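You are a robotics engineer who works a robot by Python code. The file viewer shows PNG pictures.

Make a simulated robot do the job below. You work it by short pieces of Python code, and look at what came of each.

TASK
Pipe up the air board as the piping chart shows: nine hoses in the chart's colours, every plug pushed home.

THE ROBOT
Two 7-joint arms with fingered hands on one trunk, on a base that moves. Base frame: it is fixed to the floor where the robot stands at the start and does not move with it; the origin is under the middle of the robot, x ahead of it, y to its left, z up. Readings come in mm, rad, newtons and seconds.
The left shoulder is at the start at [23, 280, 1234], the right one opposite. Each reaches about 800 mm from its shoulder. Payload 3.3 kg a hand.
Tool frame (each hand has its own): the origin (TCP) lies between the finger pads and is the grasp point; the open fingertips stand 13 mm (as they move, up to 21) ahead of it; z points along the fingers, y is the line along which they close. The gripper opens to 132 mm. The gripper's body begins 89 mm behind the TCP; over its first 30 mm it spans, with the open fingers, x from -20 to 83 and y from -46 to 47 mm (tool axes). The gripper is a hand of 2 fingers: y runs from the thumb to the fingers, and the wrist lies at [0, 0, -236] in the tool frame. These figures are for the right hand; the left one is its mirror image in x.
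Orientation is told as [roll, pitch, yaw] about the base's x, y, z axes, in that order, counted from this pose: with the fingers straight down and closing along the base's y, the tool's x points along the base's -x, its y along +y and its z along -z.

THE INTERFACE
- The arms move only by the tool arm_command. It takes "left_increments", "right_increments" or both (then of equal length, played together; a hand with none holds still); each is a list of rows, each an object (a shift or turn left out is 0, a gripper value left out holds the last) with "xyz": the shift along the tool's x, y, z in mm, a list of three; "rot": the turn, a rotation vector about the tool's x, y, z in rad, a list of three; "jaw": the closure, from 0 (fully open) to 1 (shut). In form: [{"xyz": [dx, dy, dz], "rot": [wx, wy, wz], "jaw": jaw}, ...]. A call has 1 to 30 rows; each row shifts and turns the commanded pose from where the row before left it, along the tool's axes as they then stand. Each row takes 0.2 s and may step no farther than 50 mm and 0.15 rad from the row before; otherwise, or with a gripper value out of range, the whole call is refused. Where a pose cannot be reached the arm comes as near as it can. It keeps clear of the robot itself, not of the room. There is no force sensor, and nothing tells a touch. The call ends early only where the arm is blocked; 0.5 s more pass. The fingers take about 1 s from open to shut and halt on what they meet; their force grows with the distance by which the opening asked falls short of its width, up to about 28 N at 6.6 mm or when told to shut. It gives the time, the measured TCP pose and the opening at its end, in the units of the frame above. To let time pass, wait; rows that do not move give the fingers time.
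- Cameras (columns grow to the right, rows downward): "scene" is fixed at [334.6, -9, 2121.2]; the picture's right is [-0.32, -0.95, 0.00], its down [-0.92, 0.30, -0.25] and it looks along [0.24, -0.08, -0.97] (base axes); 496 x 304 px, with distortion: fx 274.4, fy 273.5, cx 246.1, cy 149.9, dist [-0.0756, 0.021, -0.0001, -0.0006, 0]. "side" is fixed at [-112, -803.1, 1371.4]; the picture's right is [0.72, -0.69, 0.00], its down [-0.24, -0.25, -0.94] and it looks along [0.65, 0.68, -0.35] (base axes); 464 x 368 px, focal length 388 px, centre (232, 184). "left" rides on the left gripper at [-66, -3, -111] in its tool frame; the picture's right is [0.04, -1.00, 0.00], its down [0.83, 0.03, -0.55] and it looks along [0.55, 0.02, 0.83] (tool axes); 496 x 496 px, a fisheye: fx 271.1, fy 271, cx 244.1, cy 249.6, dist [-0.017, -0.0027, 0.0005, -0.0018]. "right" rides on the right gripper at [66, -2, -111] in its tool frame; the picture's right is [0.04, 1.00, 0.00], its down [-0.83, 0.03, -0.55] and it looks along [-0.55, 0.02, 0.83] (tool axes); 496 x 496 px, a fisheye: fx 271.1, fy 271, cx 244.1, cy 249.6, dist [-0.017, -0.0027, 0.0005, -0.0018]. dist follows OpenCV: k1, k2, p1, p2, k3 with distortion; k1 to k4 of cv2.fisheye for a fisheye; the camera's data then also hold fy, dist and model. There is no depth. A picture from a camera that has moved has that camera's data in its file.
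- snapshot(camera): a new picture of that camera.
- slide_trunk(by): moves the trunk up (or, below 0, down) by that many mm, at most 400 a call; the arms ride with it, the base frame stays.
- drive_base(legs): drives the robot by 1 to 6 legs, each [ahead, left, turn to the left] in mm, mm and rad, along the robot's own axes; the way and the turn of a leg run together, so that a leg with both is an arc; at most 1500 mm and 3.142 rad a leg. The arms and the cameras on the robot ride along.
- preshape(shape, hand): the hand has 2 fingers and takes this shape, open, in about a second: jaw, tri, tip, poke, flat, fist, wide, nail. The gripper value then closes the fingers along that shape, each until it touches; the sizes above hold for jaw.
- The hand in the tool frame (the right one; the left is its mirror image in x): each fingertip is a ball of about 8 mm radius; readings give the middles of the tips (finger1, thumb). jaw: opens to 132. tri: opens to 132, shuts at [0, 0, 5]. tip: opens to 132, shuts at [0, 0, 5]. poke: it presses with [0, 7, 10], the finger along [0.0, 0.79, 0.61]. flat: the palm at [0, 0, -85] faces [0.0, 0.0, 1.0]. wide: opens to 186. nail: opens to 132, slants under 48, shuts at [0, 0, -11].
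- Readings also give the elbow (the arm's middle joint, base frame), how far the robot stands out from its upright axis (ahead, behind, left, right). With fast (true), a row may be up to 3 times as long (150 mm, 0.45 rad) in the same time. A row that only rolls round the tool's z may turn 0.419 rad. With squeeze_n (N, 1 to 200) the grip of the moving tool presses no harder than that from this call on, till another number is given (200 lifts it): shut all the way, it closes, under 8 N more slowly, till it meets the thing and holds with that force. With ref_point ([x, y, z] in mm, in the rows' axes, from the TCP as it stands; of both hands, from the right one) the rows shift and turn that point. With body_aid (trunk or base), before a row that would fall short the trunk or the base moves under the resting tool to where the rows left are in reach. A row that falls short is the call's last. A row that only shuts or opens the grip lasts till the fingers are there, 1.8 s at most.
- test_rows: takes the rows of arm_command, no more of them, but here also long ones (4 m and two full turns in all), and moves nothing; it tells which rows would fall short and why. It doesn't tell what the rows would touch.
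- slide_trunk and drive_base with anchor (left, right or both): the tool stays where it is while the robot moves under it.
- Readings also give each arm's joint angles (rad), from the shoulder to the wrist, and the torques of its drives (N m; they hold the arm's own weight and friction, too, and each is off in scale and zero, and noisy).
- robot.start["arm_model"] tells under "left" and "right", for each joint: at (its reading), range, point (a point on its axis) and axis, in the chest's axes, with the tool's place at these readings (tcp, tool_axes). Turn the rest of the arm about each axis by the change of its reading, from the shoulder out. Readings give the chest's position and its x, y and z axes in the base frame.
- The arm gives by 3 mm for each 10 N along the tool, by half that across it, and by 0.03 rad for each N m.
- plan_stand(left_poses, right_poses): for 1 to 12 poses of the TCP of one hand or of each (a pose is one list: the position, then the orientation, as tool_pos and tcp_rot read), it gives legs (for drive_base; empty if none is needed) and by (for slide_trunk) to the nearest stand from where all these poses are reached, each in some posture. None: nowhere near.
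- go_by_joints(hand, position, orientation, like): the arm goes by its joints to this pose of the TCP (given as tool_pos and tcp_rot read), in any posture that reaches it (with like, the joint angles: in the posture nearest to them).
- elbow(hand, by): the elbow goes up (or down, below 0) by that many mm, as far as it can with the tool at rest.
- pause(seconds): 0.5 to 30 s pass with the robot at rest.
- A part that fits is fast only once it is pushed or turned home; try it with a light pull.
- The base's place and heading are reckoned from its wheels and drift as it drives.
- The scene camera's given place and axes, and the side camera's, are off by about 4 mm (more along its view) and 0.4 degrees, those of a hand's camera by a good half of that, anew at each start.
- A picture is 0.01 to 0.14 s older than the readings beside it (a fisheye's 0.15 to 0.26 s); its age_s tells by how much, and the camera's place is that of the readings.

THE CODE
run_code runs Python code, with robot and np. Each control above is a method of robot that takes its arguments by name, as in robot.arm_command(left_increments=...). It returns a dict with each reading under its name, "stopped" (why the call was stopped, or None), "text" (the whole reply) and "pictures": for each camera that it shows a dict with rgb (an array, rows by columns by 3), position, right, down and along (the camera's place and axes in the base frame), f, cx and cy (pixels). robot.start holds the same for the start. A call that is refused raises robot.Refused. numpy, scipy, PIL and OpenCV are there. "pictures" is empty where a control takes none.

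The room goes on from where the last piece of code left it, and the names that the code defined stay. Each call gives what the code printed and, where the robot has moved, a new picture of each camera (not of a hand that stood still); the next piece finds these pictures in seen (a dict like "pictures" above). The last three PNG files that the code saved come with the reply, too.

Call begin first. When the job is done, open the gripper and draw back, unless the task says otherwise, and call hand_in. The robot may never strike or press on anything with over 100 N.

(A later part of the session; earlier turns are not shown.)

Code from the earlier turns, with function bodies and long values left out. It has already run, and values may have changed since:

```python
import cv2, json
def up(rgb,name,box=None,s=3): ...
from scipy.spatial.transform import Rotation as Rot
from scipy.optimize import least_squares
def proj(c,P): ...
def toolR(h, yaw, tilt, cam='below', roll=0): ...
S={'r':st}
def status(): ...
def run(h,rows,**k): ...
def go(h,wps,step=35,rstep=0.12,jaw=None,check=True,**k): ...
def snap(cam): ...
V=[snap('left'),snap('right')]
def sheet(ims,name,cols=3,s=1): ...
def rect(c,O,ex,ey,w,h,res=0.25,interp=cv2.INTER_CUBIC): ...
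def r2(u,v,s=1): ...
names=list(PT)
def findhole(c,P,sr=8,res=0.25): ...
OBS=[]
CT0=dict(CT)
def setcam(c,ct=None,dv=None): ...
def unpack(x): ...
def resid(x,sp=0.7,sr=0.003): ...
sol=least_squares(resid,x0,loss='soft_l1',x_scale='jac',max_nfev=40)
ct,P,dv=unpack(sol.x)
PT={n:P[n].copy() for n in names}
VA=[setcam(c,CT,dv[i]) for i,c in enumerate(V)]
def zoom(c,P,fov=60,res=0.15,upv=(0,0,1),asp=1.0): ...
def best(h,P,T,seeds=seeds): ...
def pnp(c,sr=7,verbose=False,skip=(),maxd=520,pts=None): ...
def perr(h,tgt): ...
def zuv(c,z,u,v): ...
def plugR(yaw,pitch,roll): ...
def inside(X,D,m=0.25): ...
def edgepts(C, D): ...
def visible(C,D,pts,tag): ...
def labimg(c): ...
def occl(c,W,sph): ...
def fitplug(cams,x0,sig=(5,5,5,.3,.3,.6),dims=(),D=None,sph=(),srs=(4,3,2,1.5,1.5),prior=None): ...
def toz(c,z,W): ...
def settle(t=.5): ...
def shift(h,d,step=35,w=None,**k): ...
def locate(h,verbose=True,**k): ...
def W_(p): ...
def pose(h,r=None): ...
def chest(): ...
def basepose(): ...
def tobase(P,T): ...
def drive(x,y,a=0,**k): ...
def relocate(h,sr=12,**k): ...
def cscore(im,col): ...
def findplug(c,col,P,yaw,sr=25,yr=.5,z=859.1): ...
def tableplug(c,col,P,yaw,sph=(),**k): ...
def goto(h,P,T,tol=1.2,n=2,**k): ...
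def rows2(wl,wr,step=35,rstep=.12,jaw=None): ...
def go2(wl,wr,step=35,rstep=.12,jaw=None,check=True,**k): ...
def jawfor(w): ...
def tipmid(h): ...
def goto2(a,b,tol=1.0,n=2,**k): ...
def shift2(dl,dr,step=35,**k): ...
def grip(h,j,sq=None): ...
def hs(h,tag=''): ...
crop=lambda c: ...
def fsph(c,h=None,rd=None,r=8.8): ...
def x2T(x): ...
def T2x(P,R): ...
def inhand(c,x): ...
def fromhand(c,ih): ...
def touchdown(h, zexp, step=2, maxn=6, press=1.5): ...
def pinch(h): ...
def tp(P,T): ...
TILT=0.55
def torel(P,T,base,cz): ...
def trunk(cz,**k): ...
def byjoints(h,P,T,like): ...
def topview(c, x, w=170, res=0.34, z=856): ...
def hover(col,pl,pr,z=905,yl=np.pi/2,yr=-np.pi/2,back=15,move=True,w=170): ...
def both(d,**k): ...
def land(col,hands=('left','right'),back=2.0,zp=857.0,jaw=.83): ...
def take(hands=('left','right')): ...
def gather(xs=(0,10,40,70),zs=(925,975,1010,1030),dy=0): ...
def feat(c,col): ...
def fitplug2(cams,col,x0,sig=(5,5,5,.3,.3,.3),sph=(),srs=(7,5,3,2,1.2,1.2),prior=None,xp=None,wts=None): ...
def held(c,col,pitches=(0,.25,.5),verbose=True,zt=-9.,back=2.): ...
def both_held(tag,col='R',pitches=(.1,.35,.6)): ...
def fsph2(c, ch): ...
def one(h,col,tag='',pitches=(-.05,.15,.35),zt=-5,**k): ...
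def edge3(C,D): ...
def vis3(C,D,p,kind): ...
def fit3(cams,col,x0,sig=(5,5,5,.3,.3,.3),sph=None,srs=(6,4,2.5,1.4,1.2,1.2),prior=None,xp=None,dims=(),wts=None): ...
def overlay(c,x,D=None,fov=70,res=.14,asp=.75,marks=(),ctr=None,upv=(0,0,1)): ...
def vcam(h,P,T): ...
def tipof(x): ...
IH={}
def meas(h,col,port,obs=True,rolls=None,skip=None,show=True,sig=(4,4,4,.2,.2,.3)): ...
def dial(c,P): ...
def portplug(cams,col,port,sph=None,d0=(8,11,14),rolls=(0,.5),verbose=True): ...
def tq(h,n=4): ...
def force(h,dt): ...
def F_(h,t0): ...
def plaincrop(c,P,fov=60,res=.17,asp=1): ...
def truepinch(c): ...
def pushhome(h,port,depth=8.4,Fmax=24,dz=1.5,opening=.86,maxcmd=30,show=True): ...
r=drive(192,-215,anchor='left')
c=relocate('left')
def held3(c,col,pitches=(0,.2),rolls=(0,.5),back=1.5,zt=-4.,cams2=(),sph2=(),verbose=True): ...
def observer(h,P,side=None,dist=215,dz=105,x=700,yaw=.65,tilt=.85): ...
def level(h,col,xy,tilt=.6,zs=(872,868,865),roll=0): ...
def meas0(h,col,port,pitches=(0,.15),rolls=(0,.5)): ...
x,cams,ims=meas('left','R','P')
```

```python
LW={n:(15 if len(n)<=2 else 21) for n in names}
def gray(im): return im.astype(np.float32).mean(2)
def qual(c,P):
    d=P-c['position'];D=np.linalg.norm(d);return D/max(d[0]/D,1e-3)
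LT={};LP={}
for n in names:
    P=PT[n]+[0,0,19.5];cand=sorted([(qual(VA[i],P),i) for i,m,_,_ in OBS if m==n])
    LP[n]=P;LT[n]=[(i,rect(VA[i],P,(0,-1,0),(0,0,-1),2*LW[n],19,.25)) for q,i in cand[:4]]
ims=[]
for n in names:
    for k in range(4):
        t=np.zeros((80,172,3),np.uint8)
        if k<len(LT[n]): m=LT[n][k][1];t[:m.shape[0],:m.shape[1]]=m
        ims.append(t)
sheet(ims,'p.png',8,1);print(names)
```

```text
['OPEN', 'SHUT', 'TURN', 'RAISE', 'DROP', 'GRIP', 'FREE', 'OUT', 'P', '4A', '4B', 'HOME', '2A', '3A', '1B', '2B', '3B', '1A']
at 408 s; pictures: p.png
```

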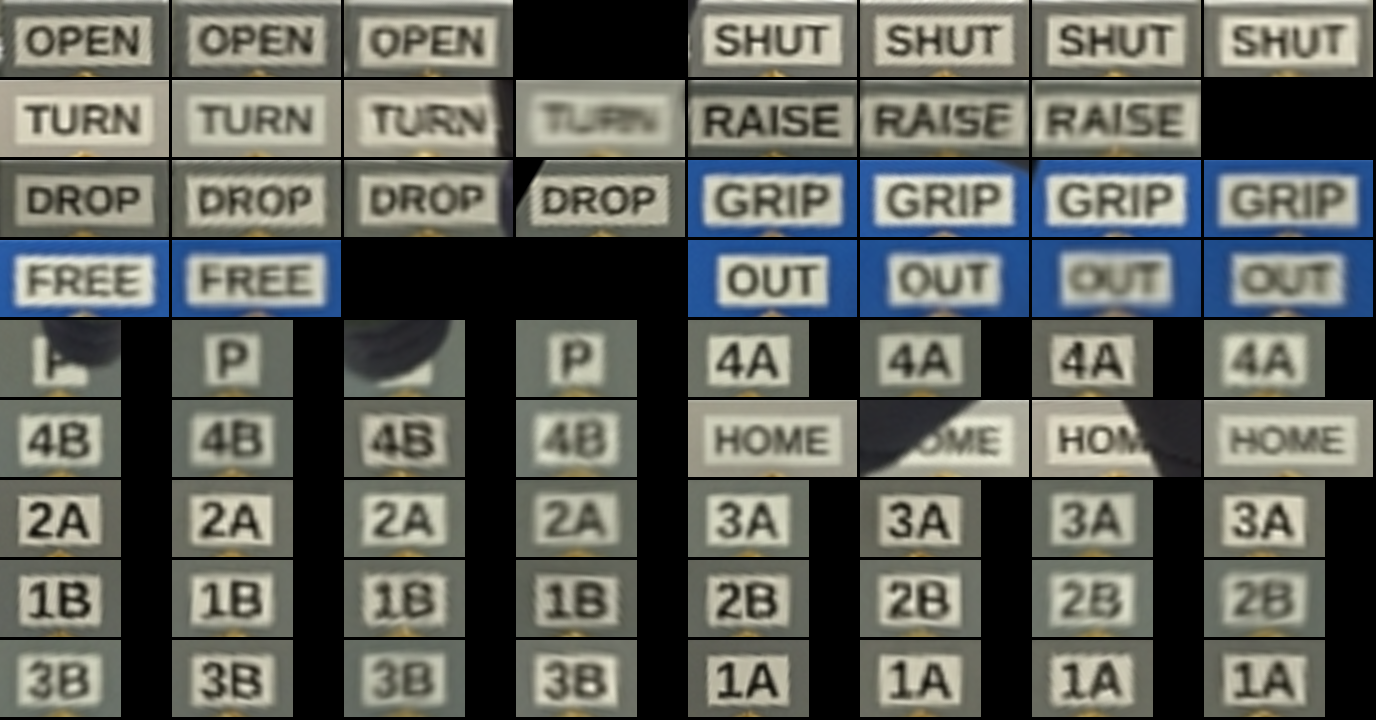

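```python
TM={n:gray(LT[n][1 if n=='P' else 0][1]) for n in names}
for n in names:
    w=dict(P=9,OUT=17).get(n,13 if len(n)==2 else 20);c0=(TM[n].shape[1]-1)//2;TM[n]=np.ascontiguousarray(TM[n][4:-4,c0-w*4:c0+w*4+1])
def findlabel(c,n,P,sr=8):
    t=TM[n];res=.25;im=gray(rect(c,P,(0,-1,0),(0,0,-1),(t.shape[1]-1)*res+2*sr,(t.shape[0]-1)*res+2*sr,res))
    sg=max(.1,min(4,np.sqrt(max((qual(c,P)/271*1.6)**2-1.5,.01))));tb=cv2.GaussianBlur(t,(0,0),sg)
    m=cv2.matchTemplate(im,tb,cv2.TM_CCOEFF_NORMED);i,j=np.unravel_index(m.argmax(),m.shape)
    if i in(0,m.shape[0]-1) or j in(0,m.shape[1]-1): return None,0
    f=lambda a,b,c_:0.5*(a-c_)/min(a-2*b+c_,-1e-9)
    di=f(*m[i-1:i+2,j]);dj=f(*m[i,j-1:j+2])
    return proj(c,P+np.array([0,-(j+dj-(m.shape[1]-1)/2)*res,-(i+di-(m.shape[0]-1)/2)*res])),float(m[i,j])
OB2=[(i,n,uv) for i,n,uv,_ in OBS]
for i,c in enumerate(VA):
    for n in names:
        uv=proj(c,LP[n])
        if 15<uv[0]<481 and 15<uv[1]<481 and qual(c,LP[n])<600:
            uv,q=findlabel(c,n,LP[n],5)
            if q>.88: OB2.append((i,'L'+n,uv))
LM={n:PT[n] for n in names};LM.update({'L'+n:LP[n] for n in names});keys=list(LM);print(len(OB2))
def unp2(x):
    ct={h:(CT0[h][0]+x[6*k:6*k+3],Rot.from_rotvec(x[6*k+3:6*k+6]).as_matrix()@CT0[h][1]) for k,h in enumerate(['left','right'])}
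    pl=x[12:16];yz=x[16:16+2*len(keys)].reshape(-1,2)
    P={k:np.array([pl[0]+pl[1]*yz[i,0]+pl[2]*(yz[i,1]-950)+(pl[3] if k[0]=='L' else 0),*yz[i]]) for i,k in enumerate(keys)}
    return ct,P,x[16+2*len(keys):].reshape(-1,6)
byv=[[b for b in OB2 if b[0]==i] for i in range(len(V))]
def res2(x):
    ct,P,dv=unp2(x);out=[]
    for i,c in enumerate(V): out.append(((proj(setcam(c,ct,dv[i]),np.array([P[b[1]] for b in byv[i]]))-np.array([b[2] for b in byv[i]]))/0.12).ravel())
    out.append((x[:12].reshape(2,6)/np.array([4]*3+[.005]*3)).ravel());out.append((dv/np.array([.8]*3+[.004]*3)).ravel());out.append([x[14]/.001])
    return np.concatenate(out)
x0=np.r_[sol.x[:12],823,0,0,0,np.array([LM[k][1:] for k in keys]).ravel(),dv.ravel()]
sol2=least_squares(res2,x0,loss='soft_l1',x_scale='jac',max_nfev=30)
ct2,P2,dv2=unp2(sol2.x);e=res2(sol2.x)[:2*len(OB2)]*.12;print('rms',e.std(),np.abs(e).max());print(sol2.x[:12].reshape(2,6),sol2.x[12:16])
for n in names: print(n,P2[n].round(1),(P2['L'+n]-P2[n]).round(1))
```

```text
222
rms 0.058024713600817165 0.3306095981099588
[[ 1.639 -0.011  1.989 -0.001 -0.003  0.001]
 [ 0.202  0.752 -7.675 -0.001 -0.003  0.   ]] [823.052  -0.001   0.     -0.022]
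OPEN [ 822.8  340.1 1047.3] [-0.  -0.2 19.7]
SHUT [ 823.   160.4 1047.5] [-0.  -0.  19.4]
TURN [ 823.    50.6 1047.6] [-0.  -0.1 19.4]
RAISE [822.8 329.8 911.4] [-0.   0.1 19.7]
DROP [822.9 240.  911.5] [-0.  -0.  19.5]
GRIP [ 823.2 -158.9 1047.9] [-0.   0.1 19.5]
FREE [ 823.2 -218.7 1047.9] [-0.  -0.  19.6]
OUT [ 823.2 -199.   922. ] [-0.   0.1 19.7]
P [823.1 -69.4 892. ] [-0.   0.1 19.4]
4A [823.1 -17.4 939.8] [-0.   0.1 19.6]
4B [823.1 -17.6 891.9] [-0.   0.  19.6]
HOME [ 823.1   -9.3 1047.7] [-0.   0.1 19.5]
2A [823.   78.2 939.7] [-0.  -0.  19.5]
3A [823.   30.4 939.8] [-0.   0.1 19.5]
1B [823.  126.1 891.7] [-0.   0.  19.6]
2B [823.   78.2 891.8] [-0.   0.1 19.6]
3B [823.   30.3 891.9] [-0.  -0.  19.5]
1A [823.  126.2 939.7] [-0.  -0.  19.5]
at 408 s; pictures: none, as the robot has not moved
```

```python
CT=ct2;PT={n:P2[n] for n in names};LP={n:P2['L'+n] for n in names};VA=[setcam(c,CT,dv2[i]) for i,c in enumerate(V)]
PLUGGED={'OUT'}
def pnp(c,sr=7,verbose=False,skip=(),maxd=800,pts=None):
    c0=setcam(c);cc=c0;xs=np.zeros(6)
    for it in range(2):
        ob=[];r_=sr if it==0 else 3
        for n in names:
            uv=proj(cc,LP[n])
            if 12<uv[0]<484 and 12<uv[1]<484 and qual(cc,LP[n])<max(maxd,800):
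                uv,q=findlabel(cc,n,LP[n],r_)
                if q>.84: ob.append(('L'+n,uv,LP[n]))
            uv=proj(cc,PT[n])
            if n in skip or n in PLUGGED or not(12<uv[0]<484 and 12<uv[1]<484) or qual(cc,PT[n])>520: continue
            uv,q,lo,Pw=findhole(cc,PT[n],r_)
            if q>0.87 and lo>45: ob.append((n,uv,PT[n]))
        if not ob: return c0,np.zeros(6),[]
        W=np.array([o[2] for o in ob]);U=np.array([o[1] for o in ob])
        f=lambda x:np.r_[((proj(setcam(c,CT,x),W)-U)/0.12).ravel(),x[:3]/np.array([2,3,1.5])*(7/sr),x[3:]/0.005]
        s=least_squares(f,xs,loss='soft_l1',x_scale=[1,1,1,.005,.005,.005]);s=least_squares(f,s.x,loss='cauchy',f_scale=2,x_scale=[1,1,1,.005,.005,.005]);xs=s.x
        cc=setcam(c,CT,s.x)
    if verbose: print('pnp',[o[0] for o in ob],'dp',s.x[:3].round(2),'dr',(s.x[3:]*1e3).round(1),'rms %.2f'%(s.fun[:-6].std()*.12))
    return cc,s.x,ob
def fsph(c,h=None,r=8.6):
    h=c['h'];p,R=c.get('tp2',c['tp']),c.get('tR2',c['tR']);out=[]
    for f in S['r'][h+'_fingertips']:
        f=np.array(f,float);f[0]=0;sg=np.sign(f[1]);a=f+[0,sg*19,-3];k=f+[0,sg*39,-28];b=np.array([0,sg*36,-89.])
        for s in(0,.3,.6): out.append((p+R@(f+(a-f)*s),r))
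        for s in(0,.33,.66,1): out.append((p+R@(a+(k-a)*s),13.5))
        for s in(.25,.5,.75): out.append((p+R@(k+(b-k)*s),13))
    return out
def regscore(c,col,x,sph):
    # colour evidence for the plug (brass ends, coloured body, hose root), ignoring what the fingers hide
    R=plugR(*x[3:6]);v=c['position']-x[:3];v/=np.linalg.norm(v);e=np.cross(R[:,0],v);e/=np.linalg.norm(e);F=feat(c,col);pts=[];ch=[];w=[]
    for xs,r,k in[(np.arange(-12,13,2.),7.5,0),(np.arange(-20.5,-13.9,1.3),4.6,1),(np.arange(15,26.1,1.5),3.2,1),(np.arange(-27,-21.9,2.),3,0)]:
        for a in xs:
            for b in(-.8,-.4,0,.4,.8): pts.append(x[:3]+R[:,0]*a+e*b*r+v*r*np.sqrt(1-b*b));ch.append(k);w.append(1)
            for b in(-1,1):
                for m in(1.8,3.5): pts.append(x[:3]+R[:,0]*a+e*b*(r+m));ch.append(2);w.append(-1)
    pts=np.array(pts);ok=occl(c,pts,sph);uv=proj(c,pts).astype(np.float32);val=cv2.remap(F,uv[:,:1],uv[:,1:],cv2.INTER_LINEAR)[:,0][np.arange(len(pts)),ch]
    return float((np.array(w)*(val-np.where(np.array(w)>0,.45,.1)))[ok].sum())
def meas(h,col,port,obs=True,init=None,zt=-4.5,pitches=(0,.07,-.07),rolls=(0,),quiet=False):
    o='left' if h=='right' else 'right'
    c=locate(h,verbose=False,skip=(port,));p,R=c['tp2'],c['tR2'];sph=[fsph(c)];cams=[c]
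    if init is not None or h not in IH:
        yv=R[:,1]*(1 if h=='right' else -1);x0=np.r_[p+R@np.array([(2 if h=='right' else -2),tipmid(h)[1],zt]),np.arctan2(-yv[0],yv[1]),init or 0,np.arcsin(yv[2])];rolls=(0,.5);pitches=(0,.15);srs=(7,4,2.5,1.4,1.2)
    else: x0=fromhand(c,IH[h]);zt=IH[h][0][2];srs=(4,2.5,1.4,1.2)
    res=[]
    for dp in pitches:
        for rl in rolls:
            pri=lambda x:np.array([((R.T@(x[:3]-p))[2]-zt)/.1])
            xa,inf=fit3(cams,col,x0+np.array([0,0,0,0,dp,rl]),sig=(5,5,5,.2,.3,.3),sph=sph,srs=srs,prior=pri);res.append((inf['good'],xa,inf))
    res.sort(key=lambda a:-a[0]);g,x,inf=res[0];msg=''
    if obs:
        co=locate(o,verbose=False,skip=(port,));cams.append(co);so=fsph(c)+fsph(co);v=x[:3]-c['position'];v/=np.linalg.norm(v)
        ds=np.arange(-7,7.01,.25);sc_=np.array([regscore(co,col,np.r_[x[:3]+v*d,x[3:]],so) for d in ds]);sc_=np.convolve(np.pad(sc_,2,'edge'),np.ones(5)/5,'valid');d=ds[sc_.argmax()]
        msg='depth %.1f (score %.0f)'%(d,sc_.max())
        if sc_.max()>8 and abs(d)<6.9: x=np.r_[x[:3]+v*d,x[3:]]
        else: msg+=' IGNORED'
    IH[h]=inhand(c,x);t=tipof(x)
    if not quiet: print(h,'tip-port',(t-PT[port]).round(1),'yaw %.2f pitch %.2f roll %.2f'%tuple(x[3:6]),'inhand',IH[h][0].round(1),'good %.0f'%g,'alt',[(round(a[0]),round(float(a[1][4]),2)) for a in res[1:3]],msg,'marks',[k['nob'] for k in cams],'w',S['r'][h+'_gripper_width'])
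    ims=[overlay(k,x,fov=64,res=.14,asp=.85,marks=[PT[port]],ctr=x[:3]+[6,0,0]) for k in cams]
    return x,cams,ims
x,cams,ims=meas('left','R','P',init=0);sheet(ims,'p.png',2,1.2)
```

```text
left tip-port [-16.    4.8  -2.1] yaw 0.08 pitch 0.07 roll -0.20 inhand [ 1.8 -3.2 -0.6] good 20 alt [(20, 0.04), (20, 0.06)] depth 4.5 (score 18) marks [8, 6] w 5.0
at 409 s; pictures: scene, side, p.png
```

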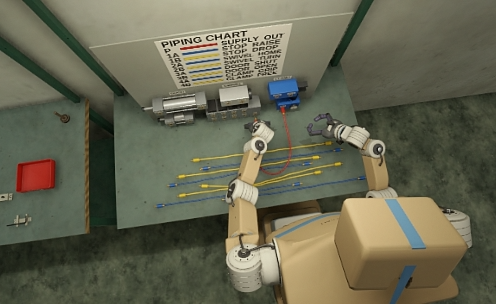

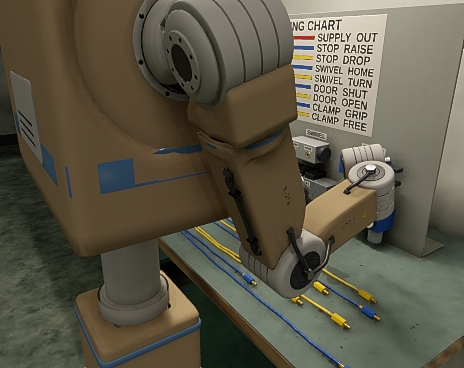

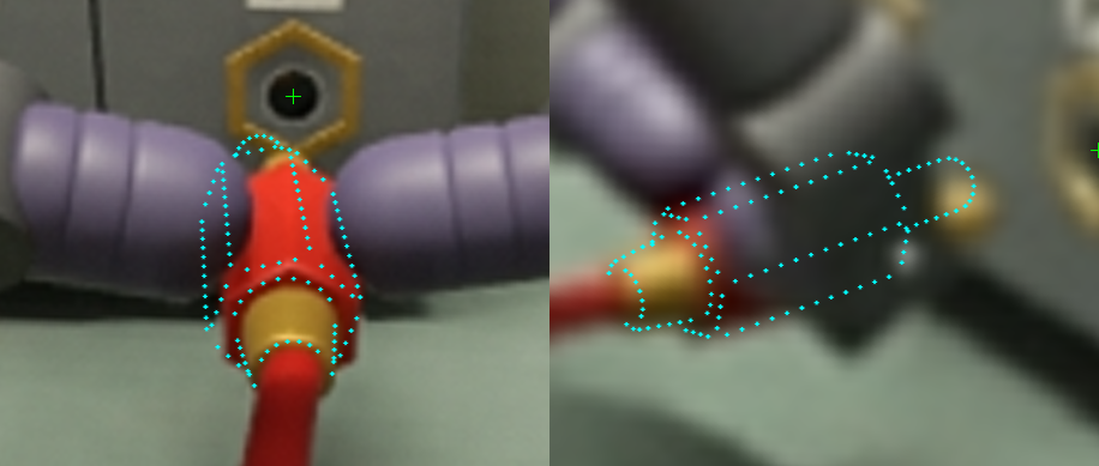

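```python
IH0={}
def meas(h,col,port,obs=True,init=None,quiet=False,marks=None):
    o='left' if h=='right' else 'right'
    c=locate(h,verbose=False,skip=(port,));p,R=c['tp2'],c['tR2'];sph=[fsph(c)];cams=[c];zt=-1. if h=='left' else -3.5
    if init is not None or h not in IH0:
        yv=R[:,1]*(1 if h=='right' else -1);x0=np.r_[p+R@np.array([(2 if h=='right' else -2),tipmid(h)[1],zt]),np.arctan2(-yv[0],yv[1]),init or 0,np.arcsin(yv[2])];rolls=(0,.5);pitches=(0,.12,.25);srs=(7,4,2.5,1.4,1.2)
    else: x0=fromhand(c,IH0[h]);srs=(4,2.5,1.4,1.2);rolls=(0,);pitches=(0,.06,-.06)
    res=[]
    for dp in pitches:
        for rl in rolls:
            pri=lambda x:np.array([((R.T@(x[:3]-p))[2]-zt)/1.5])
            xa,inf=fit3(cams,col,x0+np.array([0,0,0,0,dp,rl]),sig=(5,5,5,.1,.3,.3),sph=sph,srs=srs,prior=pri);res.append((inf['good'],xa,inf))
    res.sort(key=lambda a:-a[0]);g,x,inf=res[0];msg='';IH0[h]=inhand(c,x)
    if obs:
        co=locate(o,verbose=False,skip=(port,));cams.append(co);so=fsph(c)+fsph(co);v=x[:3]-c['position'];v/=np.linalg.norm(v)
        ds=np.arange(-7,7.01,.25);sc_=np.array([regscore(co,col,np.r_[x[:3]+v*d,x[3:]],so) for d in ds]);sc_=np.convolve(np.pad(sc_,2,'edge'),np.ones(5)/5,'valid');d=ds[sc_.argmax()]
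        msg='depth %.1f (score %.0f)'%(d,sc_.max())
        if sc_.max()>8 and abs(d)<6.9: x=np.r_[x[:3]+v*d,x[3:]]
        else: msg+=' IGNORED'
    IH[h]=inhand(c,x);t=tipof(x)
    if not quiet: print(h,'tip-port',(t-PT[port]).round(1),'yaw %.2f pitch %.2f roll %.2f'%tuple(x[3:6]),'inhand',IH[h][0].round(1),'good %.0f'%g,'alt',[(round(a[0]),round(float(a[1][4]),2)) for a in res[1:3]],msg,'marks',[k['nob'] for k in cams],'w',S['r'][h+'_gripper_width'])
    ims=[overlay(k,x,fov=64,res=.14,asp=.85,marks=[PT[port]],ctr=x[:3]+[6,0,0]) for k in cams]
    return x,cams,ims
x,cams,ims=meas('left','R','P',init=0);sheet(ims,'p.png',2,1.2)
```

```text
left tip-port [-16.    1.1  -3.9] yaw 0.00 pitch 0.05 roll 0.62 inhand [ 1.1 -1.6  0.4] good 37 alt [(36, 0.05), (35, 0.05)] depth -4.8 (score 14) marks [8, 6] w 5.0
at 410 s; pictures: scene, side, p.png
```

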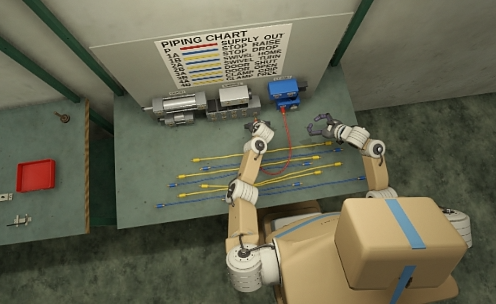

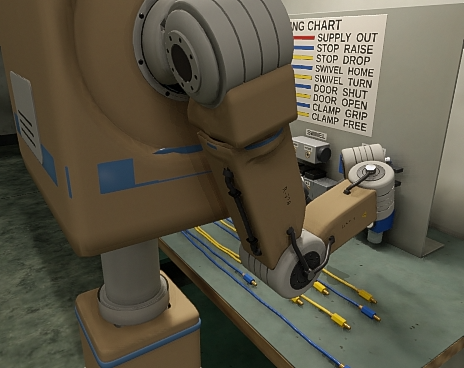

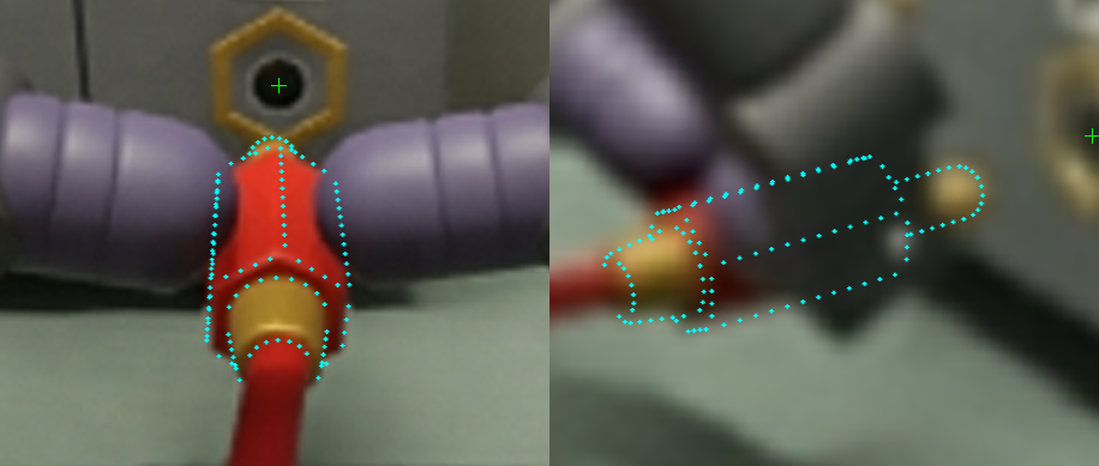

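```python
def align(h,col,port,x,stand=5,n=3,obs=True,tol=.7):
    for i in range(n):
        d=PT[port]-[stand,0,0]-tipof(x)
        if np.hypot(d[1],d[2])<tol and abs(d[0])<2.5 and i>0: break
        shift(h,d,6);x,cams,ims=meas(h,col,port,obs=obs)
    return x,cams,ims
def insert(h,col,port,x,goal=7.5,Fmax=9.5,maxextra=7):
    settle();t0=np.array(S['r'][h+'_joint torques']);p0=pinch(h);d0=tipof(x)[0]-PT[port][0];cmd=0;F=np.zeros(3)
    while cmd<goal-d0+maxextra:
        dep=d0+(pinch(h)-p0)[0];d=max(2.,min(4,-dep+1));lat=np.clip(-F[1:]/[3,4],-.7,.7)*(np.abs(F[1:])>1.2)*(dep>2)
        shift(h,[d,*lat],2);cmd+=d;settle();F=F_(h,t0);dp=pinch(h)-p0
        print(' cmd %.1f depth~%.1f'%(cmd,d0+dp[0]),dp[1:].round(1),'F',F.round(1),'w',S['r'][h+'_gripper_width'])
        if F[0]>Fmax or d0+dp[0]>goal: break
    return t0,F
x,cams,ims=align('left','R','P',x)
t0,F=insert('left','R','P',x)
x,cams,ims2=meas('left','R','P');sheet(ims+ims2,'p.png',2,1)
```

```text
left tip-port [-5.5  0.3  1.5] yaw 0.00 pitch 0.07 roll 0.72 inhand [ 0.2 -1.6 -1.3] good 40 alt [(39, 0.08), (38, 0.07)] depth -6.2 (score 13) marks [6, 6] w 5.0
left tip-port [-4.5  0.4 -0.8] yaw 0.00 pitch 0.07 roll 0.77 inhand [ 0.4 -1.6 -1. ] good 41 alt [(40, 0.07), (40, 0.07)] depth -6.2 (score 14) marks [6, 6] w 5.0
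left tip-port [-5.5  0.4  0.8] yaw 0.00 pitch 0.07 roll 0.72 inhand [ 0.4 -1.6 -1. ] good 40 alt [(39, 0.08), (37, 0.07)] depth -5.2 (score 14) marks [6, 6] w 5.0
 cmd 4.0 depth~-2.7 [ 0.3 -1. ] F [ 0.1  0.1 -0.1] w 5.0
 cmd 7.7 depth~-1.3 [ 0.9 -1.9] F [ 8.7 -1.2 -1.2] w 5.7
 cmd 10.0 depth~-0.4 [-0.1 -1.7] F [15.4 -1.2 -2.1] w 6.4
left tip-port [-2.  -0.1  0.1] yaw -0.01 pitch 0.08 roll 0.66 inhand [-0.4 -1.7 -2.7] good 41 alt [(40, 0.07), (26, 0.13)] depth -5.5 (score 13) marks [6, 5] w 6.4
at 421 s; pictures: scene, left, side, p.png
```

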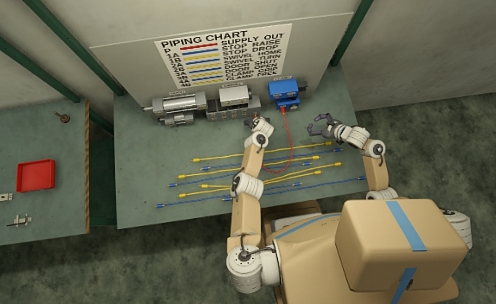

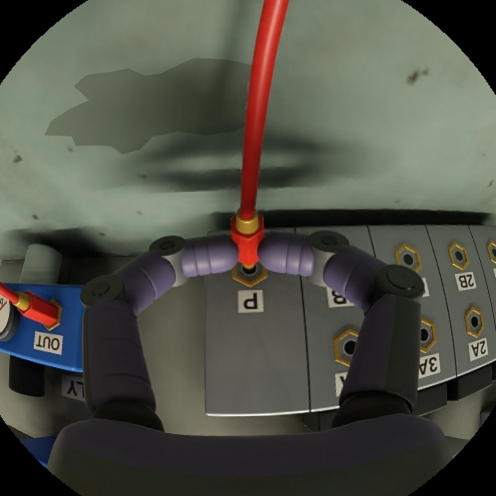

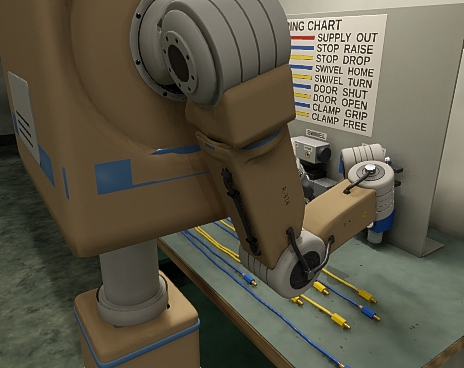

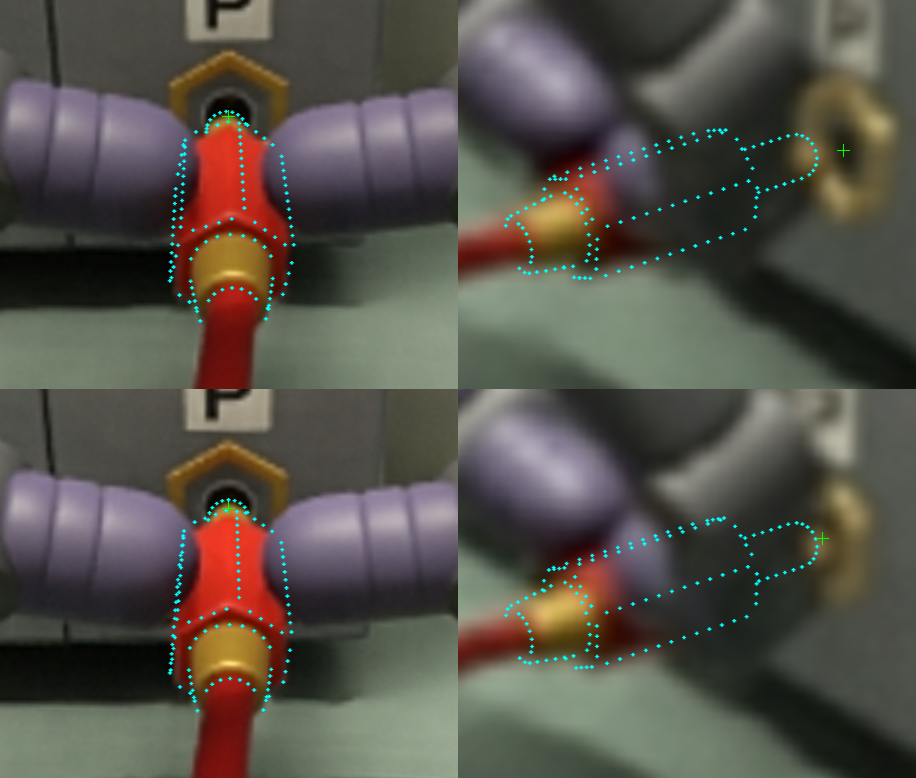

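```python
def tiparc(c,x,sr=3.5):
    # centre of the nipple's rounded end, from its top arc; returns a world point at the model's distance
    ax=plugR(*x[3:6])[:,0];C0=tipof(x)-ax*3.0;z=zoom(c,C0,24,.1);im=z[0].astype(np.float32);P,ex,ey,res=z[1]
    f=np.clip((im[...,0]+im[...,1])/2-im[...,2],0,45)*np.clip(im[...,1]/(im[...,0]+1)*4-1.6,0,1)*1.0;f=cv2.GaussianBlur(f,(0,0),1.5);N=(im.shape[0]-1)/2
    t=np.linspace(-.9,.9,19);best=(-1e9,);k=int(sr/res);gx,gy=np.meshgrid(np.arange(-k,k+1),np.arange(-k,k+1));sc_=np.zeros(gx.shape)
    for a in t:
        for r,w in((2.3,1),(2.7,.7),(3.6,-.7),(4.0,-1)):
            sc_+=w*cv2.remap(f,(N+gx+r/res*np.sin(a)).astype(np.float32),(N+gy-r/res*np.cos(a)).astype(np.float32),cv2.INTER_LINEAR)
    sc_=sc_/len(t)*np.exp(-(gx**2+gy**2)*res**2/2/4.**2);i,j=np.unravel_index(sc_.argmax(),sc_.shape)
    o=z[0].copy();cv2.circle(o,(int(N+gx[i,j]),int(N+gy[i,j])),32,(0,255,255),1)
    return P+ex*gx[i,j]*res+ey*gy[i,j]*res,float(sc_.max()),o
def onplane(c,W,xp):
    d=W-c['position'];return c['position']+d*(xp-c['position'][0])/d[0]
Cc,q,o=tiparc(cams[0],x);Ct=onplane(cams[0],Cc,PT['P'][0]-3.0);print(q,(Ct-PT['P']).round(1))
TIP={'left':cams[0]['tR2'].T@(Ct-cams[0]['tp2'])};print(TIP,np.linalg.norm(Ct-cams[0]['position']))
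def tipnow(h,port,dist=None):
    c=locate(h,verbose=False,skip=(port,));W=c['tp2']+c['tR2']@TIP[h];x=fromhand(c,IH[h]);x[:3]+=W-(tipof(x)-plugR(*x[3:6])[:,0]*3)
    Cc,q,o=tiparc(c,x,2.0)
    if q>12: W=Cc;TIP[h]=c['tR2'].T@(W-c['tp2'])
    e=W+[3,0,0]-PT[port];print('  tip',e.round(1),'q %.0f'%q,'marks',c['nob']);return e,o,c
def servo(h,port,stand=2.5,n=5,tol=.5):
    for i in range(n):
        e,o,c=tipnow(h,port)
        if np.hypot(e[1],e[2])<tol and abs(e[0]+stand)<1.5: break
        shift(h,-(e+[stand,0,0])*[1 if abs(e[0]+stand)>1 else 0,1,1],4)
    return e,o
shift('left',[-9,0,1],3)
e,o2=servo('left','P');sheet([o,o2],'p.png',2,1.5)
```

```text
67.08067246330411 [-3.  -0.1 -1. ]
{'left': array([22.578, -1.578,  9.894])} 147.2664759839482
  tip [-3.  -2.   0.1] q 61 marks 6
  tip [-3.8  0.2  1. ] q 72 marks 6
  tip [-2.7  2.2 -0.2] q 56 marks 6
  tip [-2.1 -0.8 -0.3] q 61 marks 6
  tip [-3.2  0.6  0.3] q 68 marks 6
at 427 s; pictures: scene, side, p.png
```

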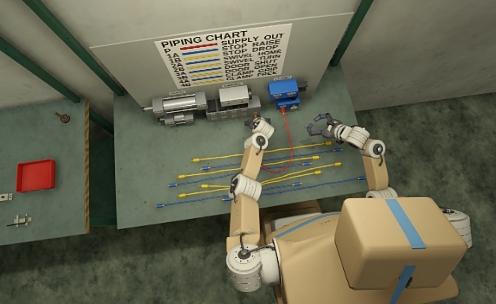

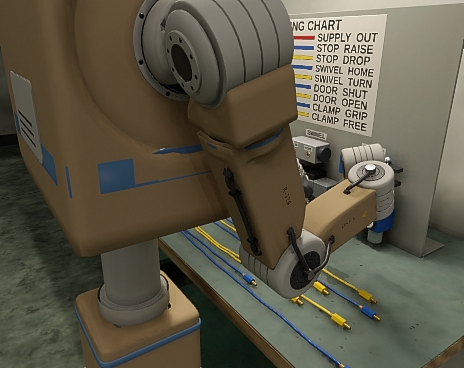

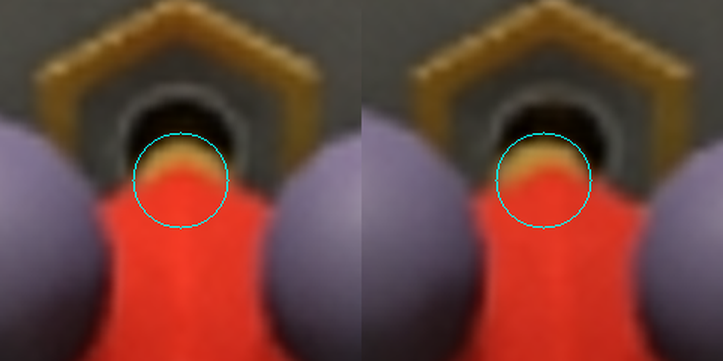

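```python
def tiparc(c,x,sr=3.5):
    ax=plugR(*x[3:6])[:,0];C0=tipof(x)-ax*3.0;z=zoom(c,C0,24,.1);im=z[0].astype(np.float32);P,ex,ey,res=z[1];N=(im.shape[0]-1)/2
    f=np.clip((im[...,0]+im[...,1])/2-im[...,2],0,None)*np.clip(im[...,1]/(im[...,0]+1)*4-1.6,0,1)
    n=int(N);cap=max(30,.85*np.percentile(f[n-40:n+5,n-25:n+25],92));f=cv2.GaussianBlur(np.clip(f/cap,0,1).astype(np.float32),(0,0),1.5)
    t=np.linspace(-.9,.9,19);k=int(sr/res);gx,gy=np.meshgrid(np.arange(-k,k+1),np.arange(-k,k+1));sc_=np.zeros(gx.shape)
    for a in t:
        for r,w in((2.5,.6),(2.85,1),(3.45,-1),(3.8,-.6)):
            sc_+=w*cv2.remap(f,(N+gx+r/res*np.sin(a)).astype(np.float32),(N+gy-r/res*np.cos(a)).astype(np.float32),cv2.INTER_LINEAR)
    sc_=sc_/len(t)*np.exp(-(gx**2+gy**2)*res**2/2/4.**2)*50;i,j=np.unravel_index(sc_.argmax(),sc_.shape)
    o=z[0].copy();cv2.ellipse(o,(int(N+gx[i,j]),int(N+gy[i,j])),(32,32),0,200,340,(0,255,255),1)
    return P+ex*gx[i,j]*res+ey*gy[i,j]*res,float(sc_.max()),o
Cc,q,o=tiparc(cams[0],x);Ct=onplane(cams[0],Cc,PT['P'][0]-3.0);print(q,(Ct-PT['P']).round(1))
TIP={'left':cams[0]['tR2'].T@(Ct-cams[0]['tp2'])}
def stroke(h,d,back=5):
    R=pose(h)[1];d=np.array(d,float);w=[np.array([-back+min(d[0],0),d[1],d[2]]),np.zeros(3)]+[np.array([(back+max(d[0],0))/4,0,0])]*4
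    return run(h,[{'xyz':[float(v) for v in R.T@a]} for a in w])
def servo(h,port,stand=2.0,n=5,tol=.55):
    for i in range(n+1):
        e,o,c=tipnow(h,port)
        if i==n or(np.hypot(e[1],e[2])<tol and abs(e[0]+stand)<1.5 and i>0): break
        stroke(h,-(e+[stand,0,0])*(1 if i<2 else .7))
    return e,o
e,o2=servo('left','P')
x=fromhand(locate('left',verbose=False),IH['left']);x[:3]+=PT['P']+e-tipof(x)
t0,F=insert('left','R','P',x)
c=locate('left',verbose=False)
sheet([o,o2,plaincrop(c,PT['P']-[10,0,0],48,.2)],'p.png',3,1.5)
```

```text
52.83736299948776 [-3.  -0.2 -1.2]
  tip [-2.6 -1.1  0.1] q 47 marks 6
  tip [-0.7 -0.3  1.2] q 41 marks 6
  tip [-3.7  0.1  0.3] q 51 marks 6
  tip [-2.2 -0.1 -0.6] q 51 marks 6
  tip [-3.2  0.3  0.1] q 50 marks 6
 cmd 4.0 depth~1.0 [0.6 0.9] F [ 0.4  0.6 -0.1] w 5.5
 cmd 6.0 depth~3.1 [0.2 0.7] F [ 2.6 -0.5 -0.3] w 5.5
 cmd 8.0 depth~5.4 [0.6 2. ] F [ 3.8 -0.7  0.1] w 5.0
 cmd 10.0 depth~5.2 [0.1 1.2] F [ 7.  -1.3 -2.3] w 5.1
 cmd 12.0 depth~6.7 [1.9 0.6] F [11.8 -0.5 -1.9] w 5.2
at 442 s; pictures: scene, left, side, p.png
```

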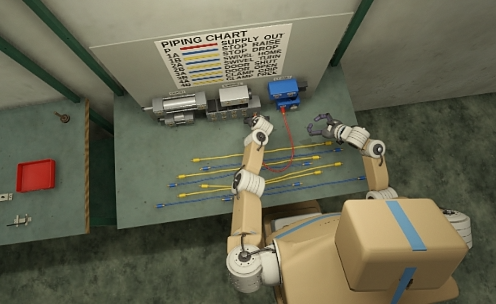

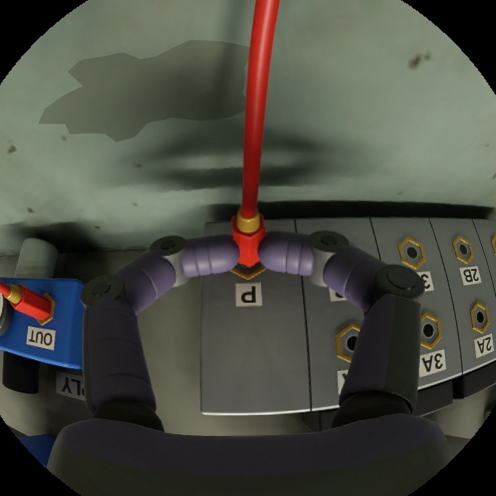

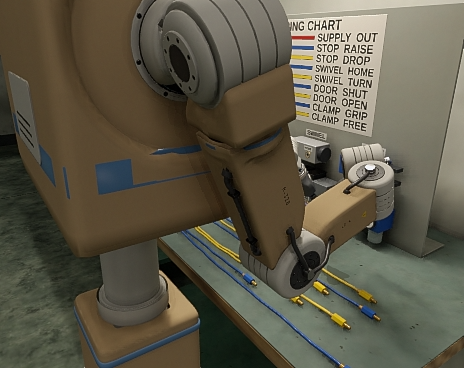

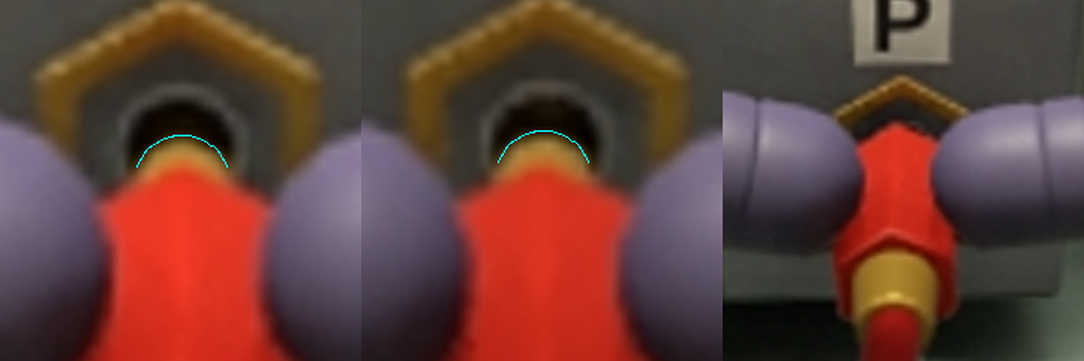

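```python
def pushon(h,t0,F,Fmax=17,steps=3,d=2.):
    p0=pinch(h)
    for i in range(steps):
        lat=np.clip(-F[1:]/[3,4],-.8,.8)*(np.abs(F[1:])>1.0);shift(h,[d,*lat],2);settle();F=F_(h,t0);print(' more',(pinch(h)-p0).round(1),'F',F.round(1),'w',S['r'][h+'_gripper_width'])
        if F[0]>Fmax: break
    return F
def ease(h,t0,F,opening=.86):
    shift(h,-np.clip(F/[2.6,3,4],-9,9),3);settle();F=F_(h,t0);print(' eased F',F.round(1));grip(h,opening)
def pushhome(h,port,depth=8.4,Fmax=22,dz=1.5,opening=.86,maxcmd=30):
    c=locate(h,verbose=False,skip=(port,));rear=PT[port][0]+depth-40.2
    for i in range(2):
        d=np.array([rear-7,PT[port][1],PT[port][2]+dz])-truepinch(c)
        if i and np.hypot(d[1],d[2])<1 and abs(d[0])<2: break
        if d[0]<-8: shift(h,[d[0]*.6,0,0],5);d[0]*=.4
        shift(h,d,4);c=locate(h,verbose=False,skip=(port,))
    off=truepinch(c)-pinch(h);t0=np.array(S['r'][h+'_joint torques']);ims=[plaincrop(c,PT[port]-[15,0,0],res=.2)]
    print('at',(truepinch(c)-PT[port]).round(1),'marks',c['nob'])
    grip(h,1,200);cmd=0;F=np.zeros(3)
    while cmd<maxcmd:
        d=6 if cmd==0 else (3 if F[0]<Fmax-5 else 2);lat=np.clip(-F[1:]/[3,4],-.8,.8)*(np.abs(F[1:])>1.0)
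        shift(h,[d,*lat],2);cmd+=d;settle();F=F_(h,t0);p=pinch(h)+off-PT[port]
        print(' cmd',cmd,p.round(1),'F',F.round(1),'w',S['r'][h+'_gripper_width'])
        if F[0]>Fmax or p[0]>-23: break
    c=locate(h,verbose=False,skip=(port,));ims.append(plaincrop(c,PT[port]-[15,0,0],res=.2))
    ease(h,t0,F*.8,opening);shift(h,[-6,0,0],3)
    c=locate(h,verbose=False,skip=(port,));ims.append(plaincrop(c,PT[port]-[15,0,0],res=.2))
    return ims
F=pushon('left',t0,F);ease('left',t0,F);PLUGGED.add('P')
shift('left',[-14,0,0],5);c=locate('left',verbose=False);co=locate('right',verbose=False)
x=portplug([c,co],'R','P',sph=[fsph(c),fsph(c)+fsph(co)],d0=(7,10,13),rolls=(.55,))
sheet([overlay(k,x,fov=70,res=.16,marks=[PT['P']]) for k in(c,co)],'p.png',2)
```

```text
more [ 3.7 -0.1  0.7] F [ 7.7 -0.1 -2.3] w 5.4
 more [ 4.  -0.2  0.6] F [13.9 -0.6 -3.2] w 5.4
 more [ 5.6 -1.2  1. ] F [13.8  0.1 -1.7] w 4.8
 eased F [-3.5  0.6  2. ]
P depth 8.1 [-19.1   0.2   0.4] [-0.01  0.01  0.56] good 57 [82, 23] alt [(56, np.float64(8.1)), (56, np.float64(8.1))]
at 452 s; pictures: scene, left, side, p.png
```

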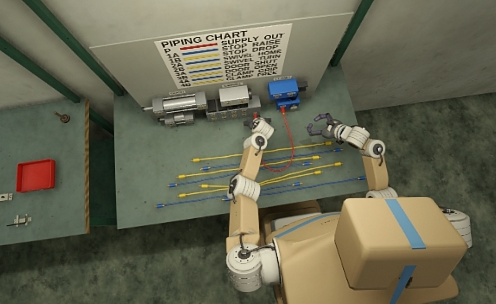

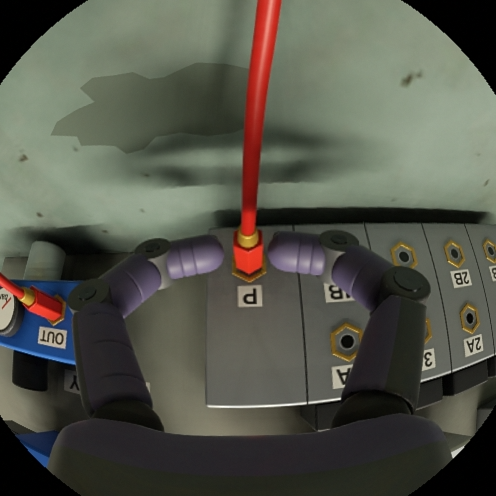

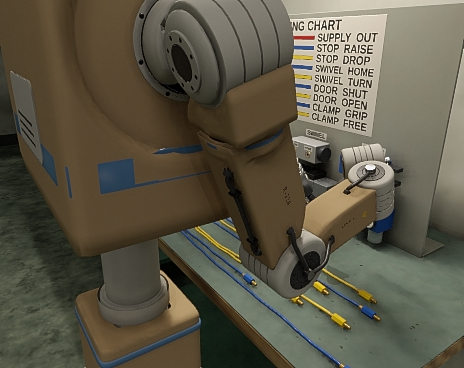

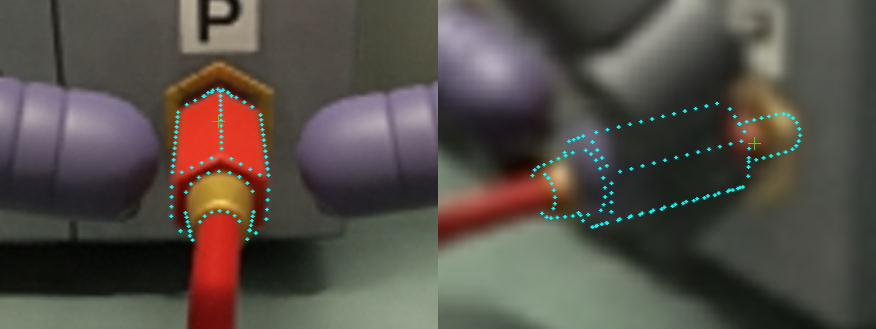

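```python
ims=pushhome('left','P',9.)
def check(h,col,port,up=(-15,0,35),obs=True):
    if up is not None: shift(h,up,10)
    o='left' if h=='right' else 'right';c=locate(h,verbose=False);cams=[c];sph=[fsph(c)]
    if obs: co=locate(o,verbose=False);cams.append(co);sph.append(fsph(c)+fsph(co))
    x=portplug(cams,col,port,sph=sph,d0=(10,13),rolls=(0,.52))
    return [overlay(k,x,fov=60,res=.2,asp=1) for k in cams]
ims+=check('left','R','P');sheet(ims,'p.png',5)
```

```text
at [-38.1   0.1   1.6] marks 7
 cmd 6 [-37.   -1.9   1.9] F [18.2  1.  -2.8] w 0.0
 cmd 8 [-34.8  -0.7   3.1] F [11.2  2.  -0.4] w 0.0
 cmd 11 [-33.7  -2.2   3.5] F [18.6  0.4 -1.4] w 0.0
 cmd 13 [-32.5  -2.6   2.2] F [29.3  0.7 -4.1] w 0.0
STOPPED: stopped (left hand): the arm was blocked; the commanded pose is now the measured one
 eased F [ 1.3  1.7 -1.2]
STOPPED: stopped in row 1 (left hand): the arm was blocked; the commanded pose is now the measured one
P depth 11.7 [-15.5  -0.2   0.4] [ 0.02 -0.    0.56] good 110 [74, 100] alt [(108, np.float64(12.2)), (98, np.float64(11.8)), (96, np.float64(12.7))]
at 468 s; pictures: scene, left, side, p.png
```

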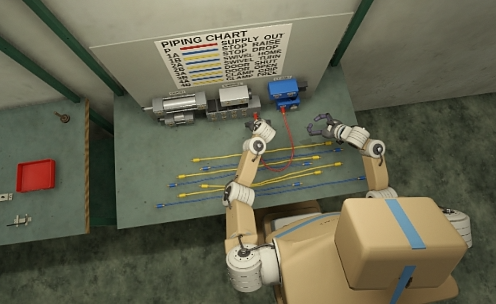

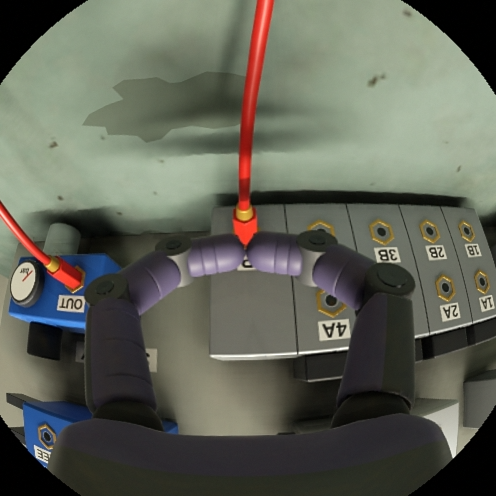

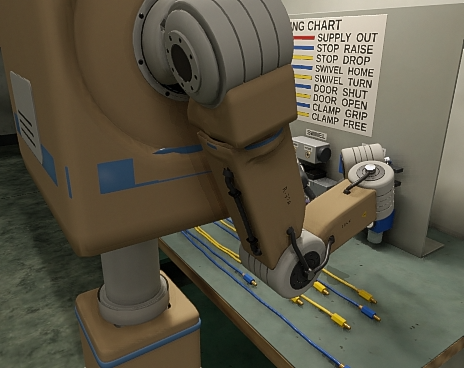

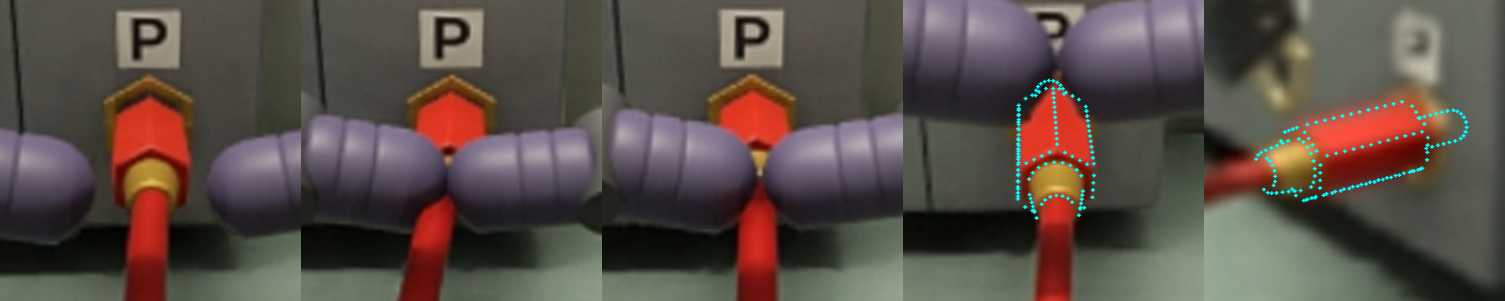

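```python
status();print(S['r']['left_joint torques'])
r=grip('left',.75);print(r['stopped'])
shift('left',[-12,0,15],8)
ims=check('left','R','P',up=None)
c=locate('left',verbose=False);co=locate('right',verbose=False)
x=portplug([c,co],'R','OUT',sph=[fsph(c),fsph(co)],d0=(10,13),rolls=(0,.52))
sheet([plaincrop(c,PT['P']-[15,0,0],res=.15),plaincrop(co,PT['P']-[15,0,0],res=.15),plaincrop(c,PT['OUT']-[15,0,0],res=.15),plaincrop(co,PT['OUT']-[15,0,0],res=.15)],'p.png',4)
```

```text
t 467.9 base [ 192.241 -219.481    0.002] chest [ 199.261 -216.647 1364.2  ] out [587.0, 312.0, 350.0, 337.0]
left [774.1 -68.6 919.5] z [ 0.519  0.001 -0.855] y [-0.001 -1.    -0.002] w 0.0 q [ 0.68  0.05 -0.63  1.03 -0.25 -1.1  -0.72] el [ 413.   64. 1153.]
right [ 705.3 -294.8 1008. ] z [ 0.598  0.45  -0.664] y [-0.601  0.799  0.001] w 20.3 q [ 0.29 -0.11 -0.04  1.66 -0.81 -1.08 -1.29] el [ 323. -461. 1095.]
[13.07, -1.83, 1.99, 4.55, 0.46, 0.25, 0.04]
None
P depth 12.0 [-15.2  -0.3   0.5] [0.   0.01 0.57] good 134 [96, 102] alt [(119, np.float64(12.6)), (118, np.float64(12.3)), (114, np.float64(12.6))]
OUT depth 11.7 [-15.5   0.6   0.1] [ 0.   -0.01  0.54] good 100 [57, 95] alt [(96, np.float64(12.9)), (90, np.float64(10.7)), (82, np.float64(12.9))]
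at 472 s; pictures: scene, left, side, p.png
```

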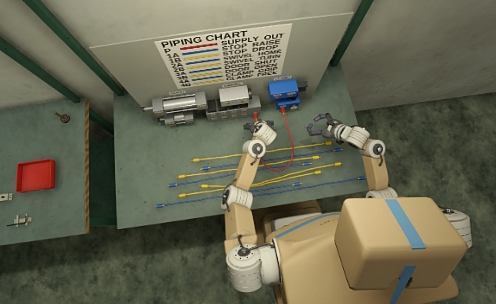

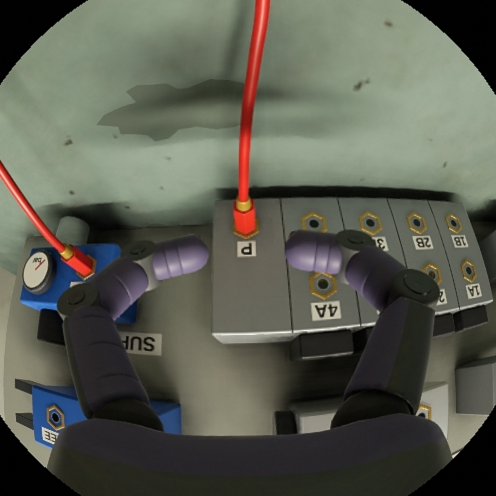

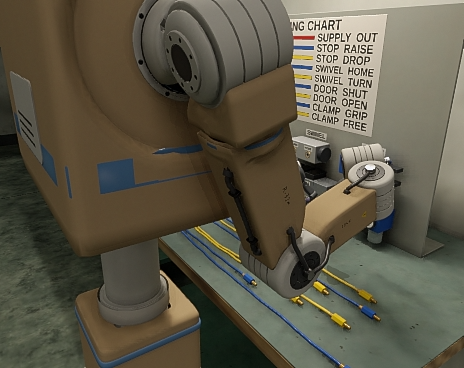

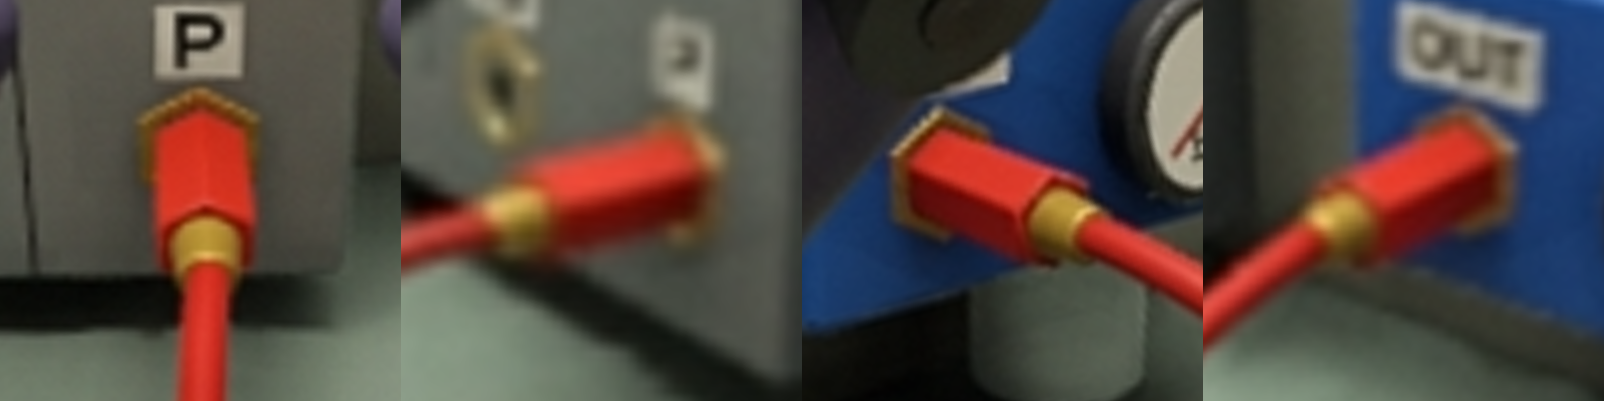

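```python
def park(z=1030,x=455,dy=300,yaw=.5,jaw=.83):
    b=basepose();return go2([tp((b[0]+x,b[1]+dy,z),toolR('left',yaw,TILT))],[tp((b[0]+x,b[1]-dy,z),toolR('right',-yaw,TILT))],step=35,jaw=jaw)
shift('left',[-50,0,60],20);park()
trunk(1400);drive(218,-80);settle();status()
s_=snap('scene');up(rect(s_,(620,30,856),(0,-1,0),(-1,0,0),1240,520,1.),'t.png',None,1)
hover('Y',(649,238),(636,-399))
```

```text
t 479.9 base [219.575 -78.484  -0.   ] chest [ 222.817  -76.099 1401.   ] out [483.0, 306.0, 404.0, 413.0]
left [ 674.6  223.1 1055.2] z [ 0.457  0.25  -0.854] y [ 0.482 -0.876  0.002] w 21.6 q [ 0.3   0.24 -0.28  1.96 -0.28 -1.8  -0.55] el [ 345.  268. 1136.]
right [ 677.  -381.3 1055.5] z [ 0.462 -0.25  -0.851] y [0.477 0.879 0.001] w 21.5 q [ 0.3   0.27 -0.29  1.97 -0.2  -1.78 -0.6 ] el [ 349. -426. 1136.]
plug Y [648.64 236.39 857.47   1.55  -0.01  -0.01] score 1.12 n 62 rms 0.31
plug Y [ 638.03 -395.97  858.88   -1.6    -0.02   -0.06] score 1.13 n 63 rms 0.28
at 483 s; pictures: scene, right, left, side, t.png, p.png
```

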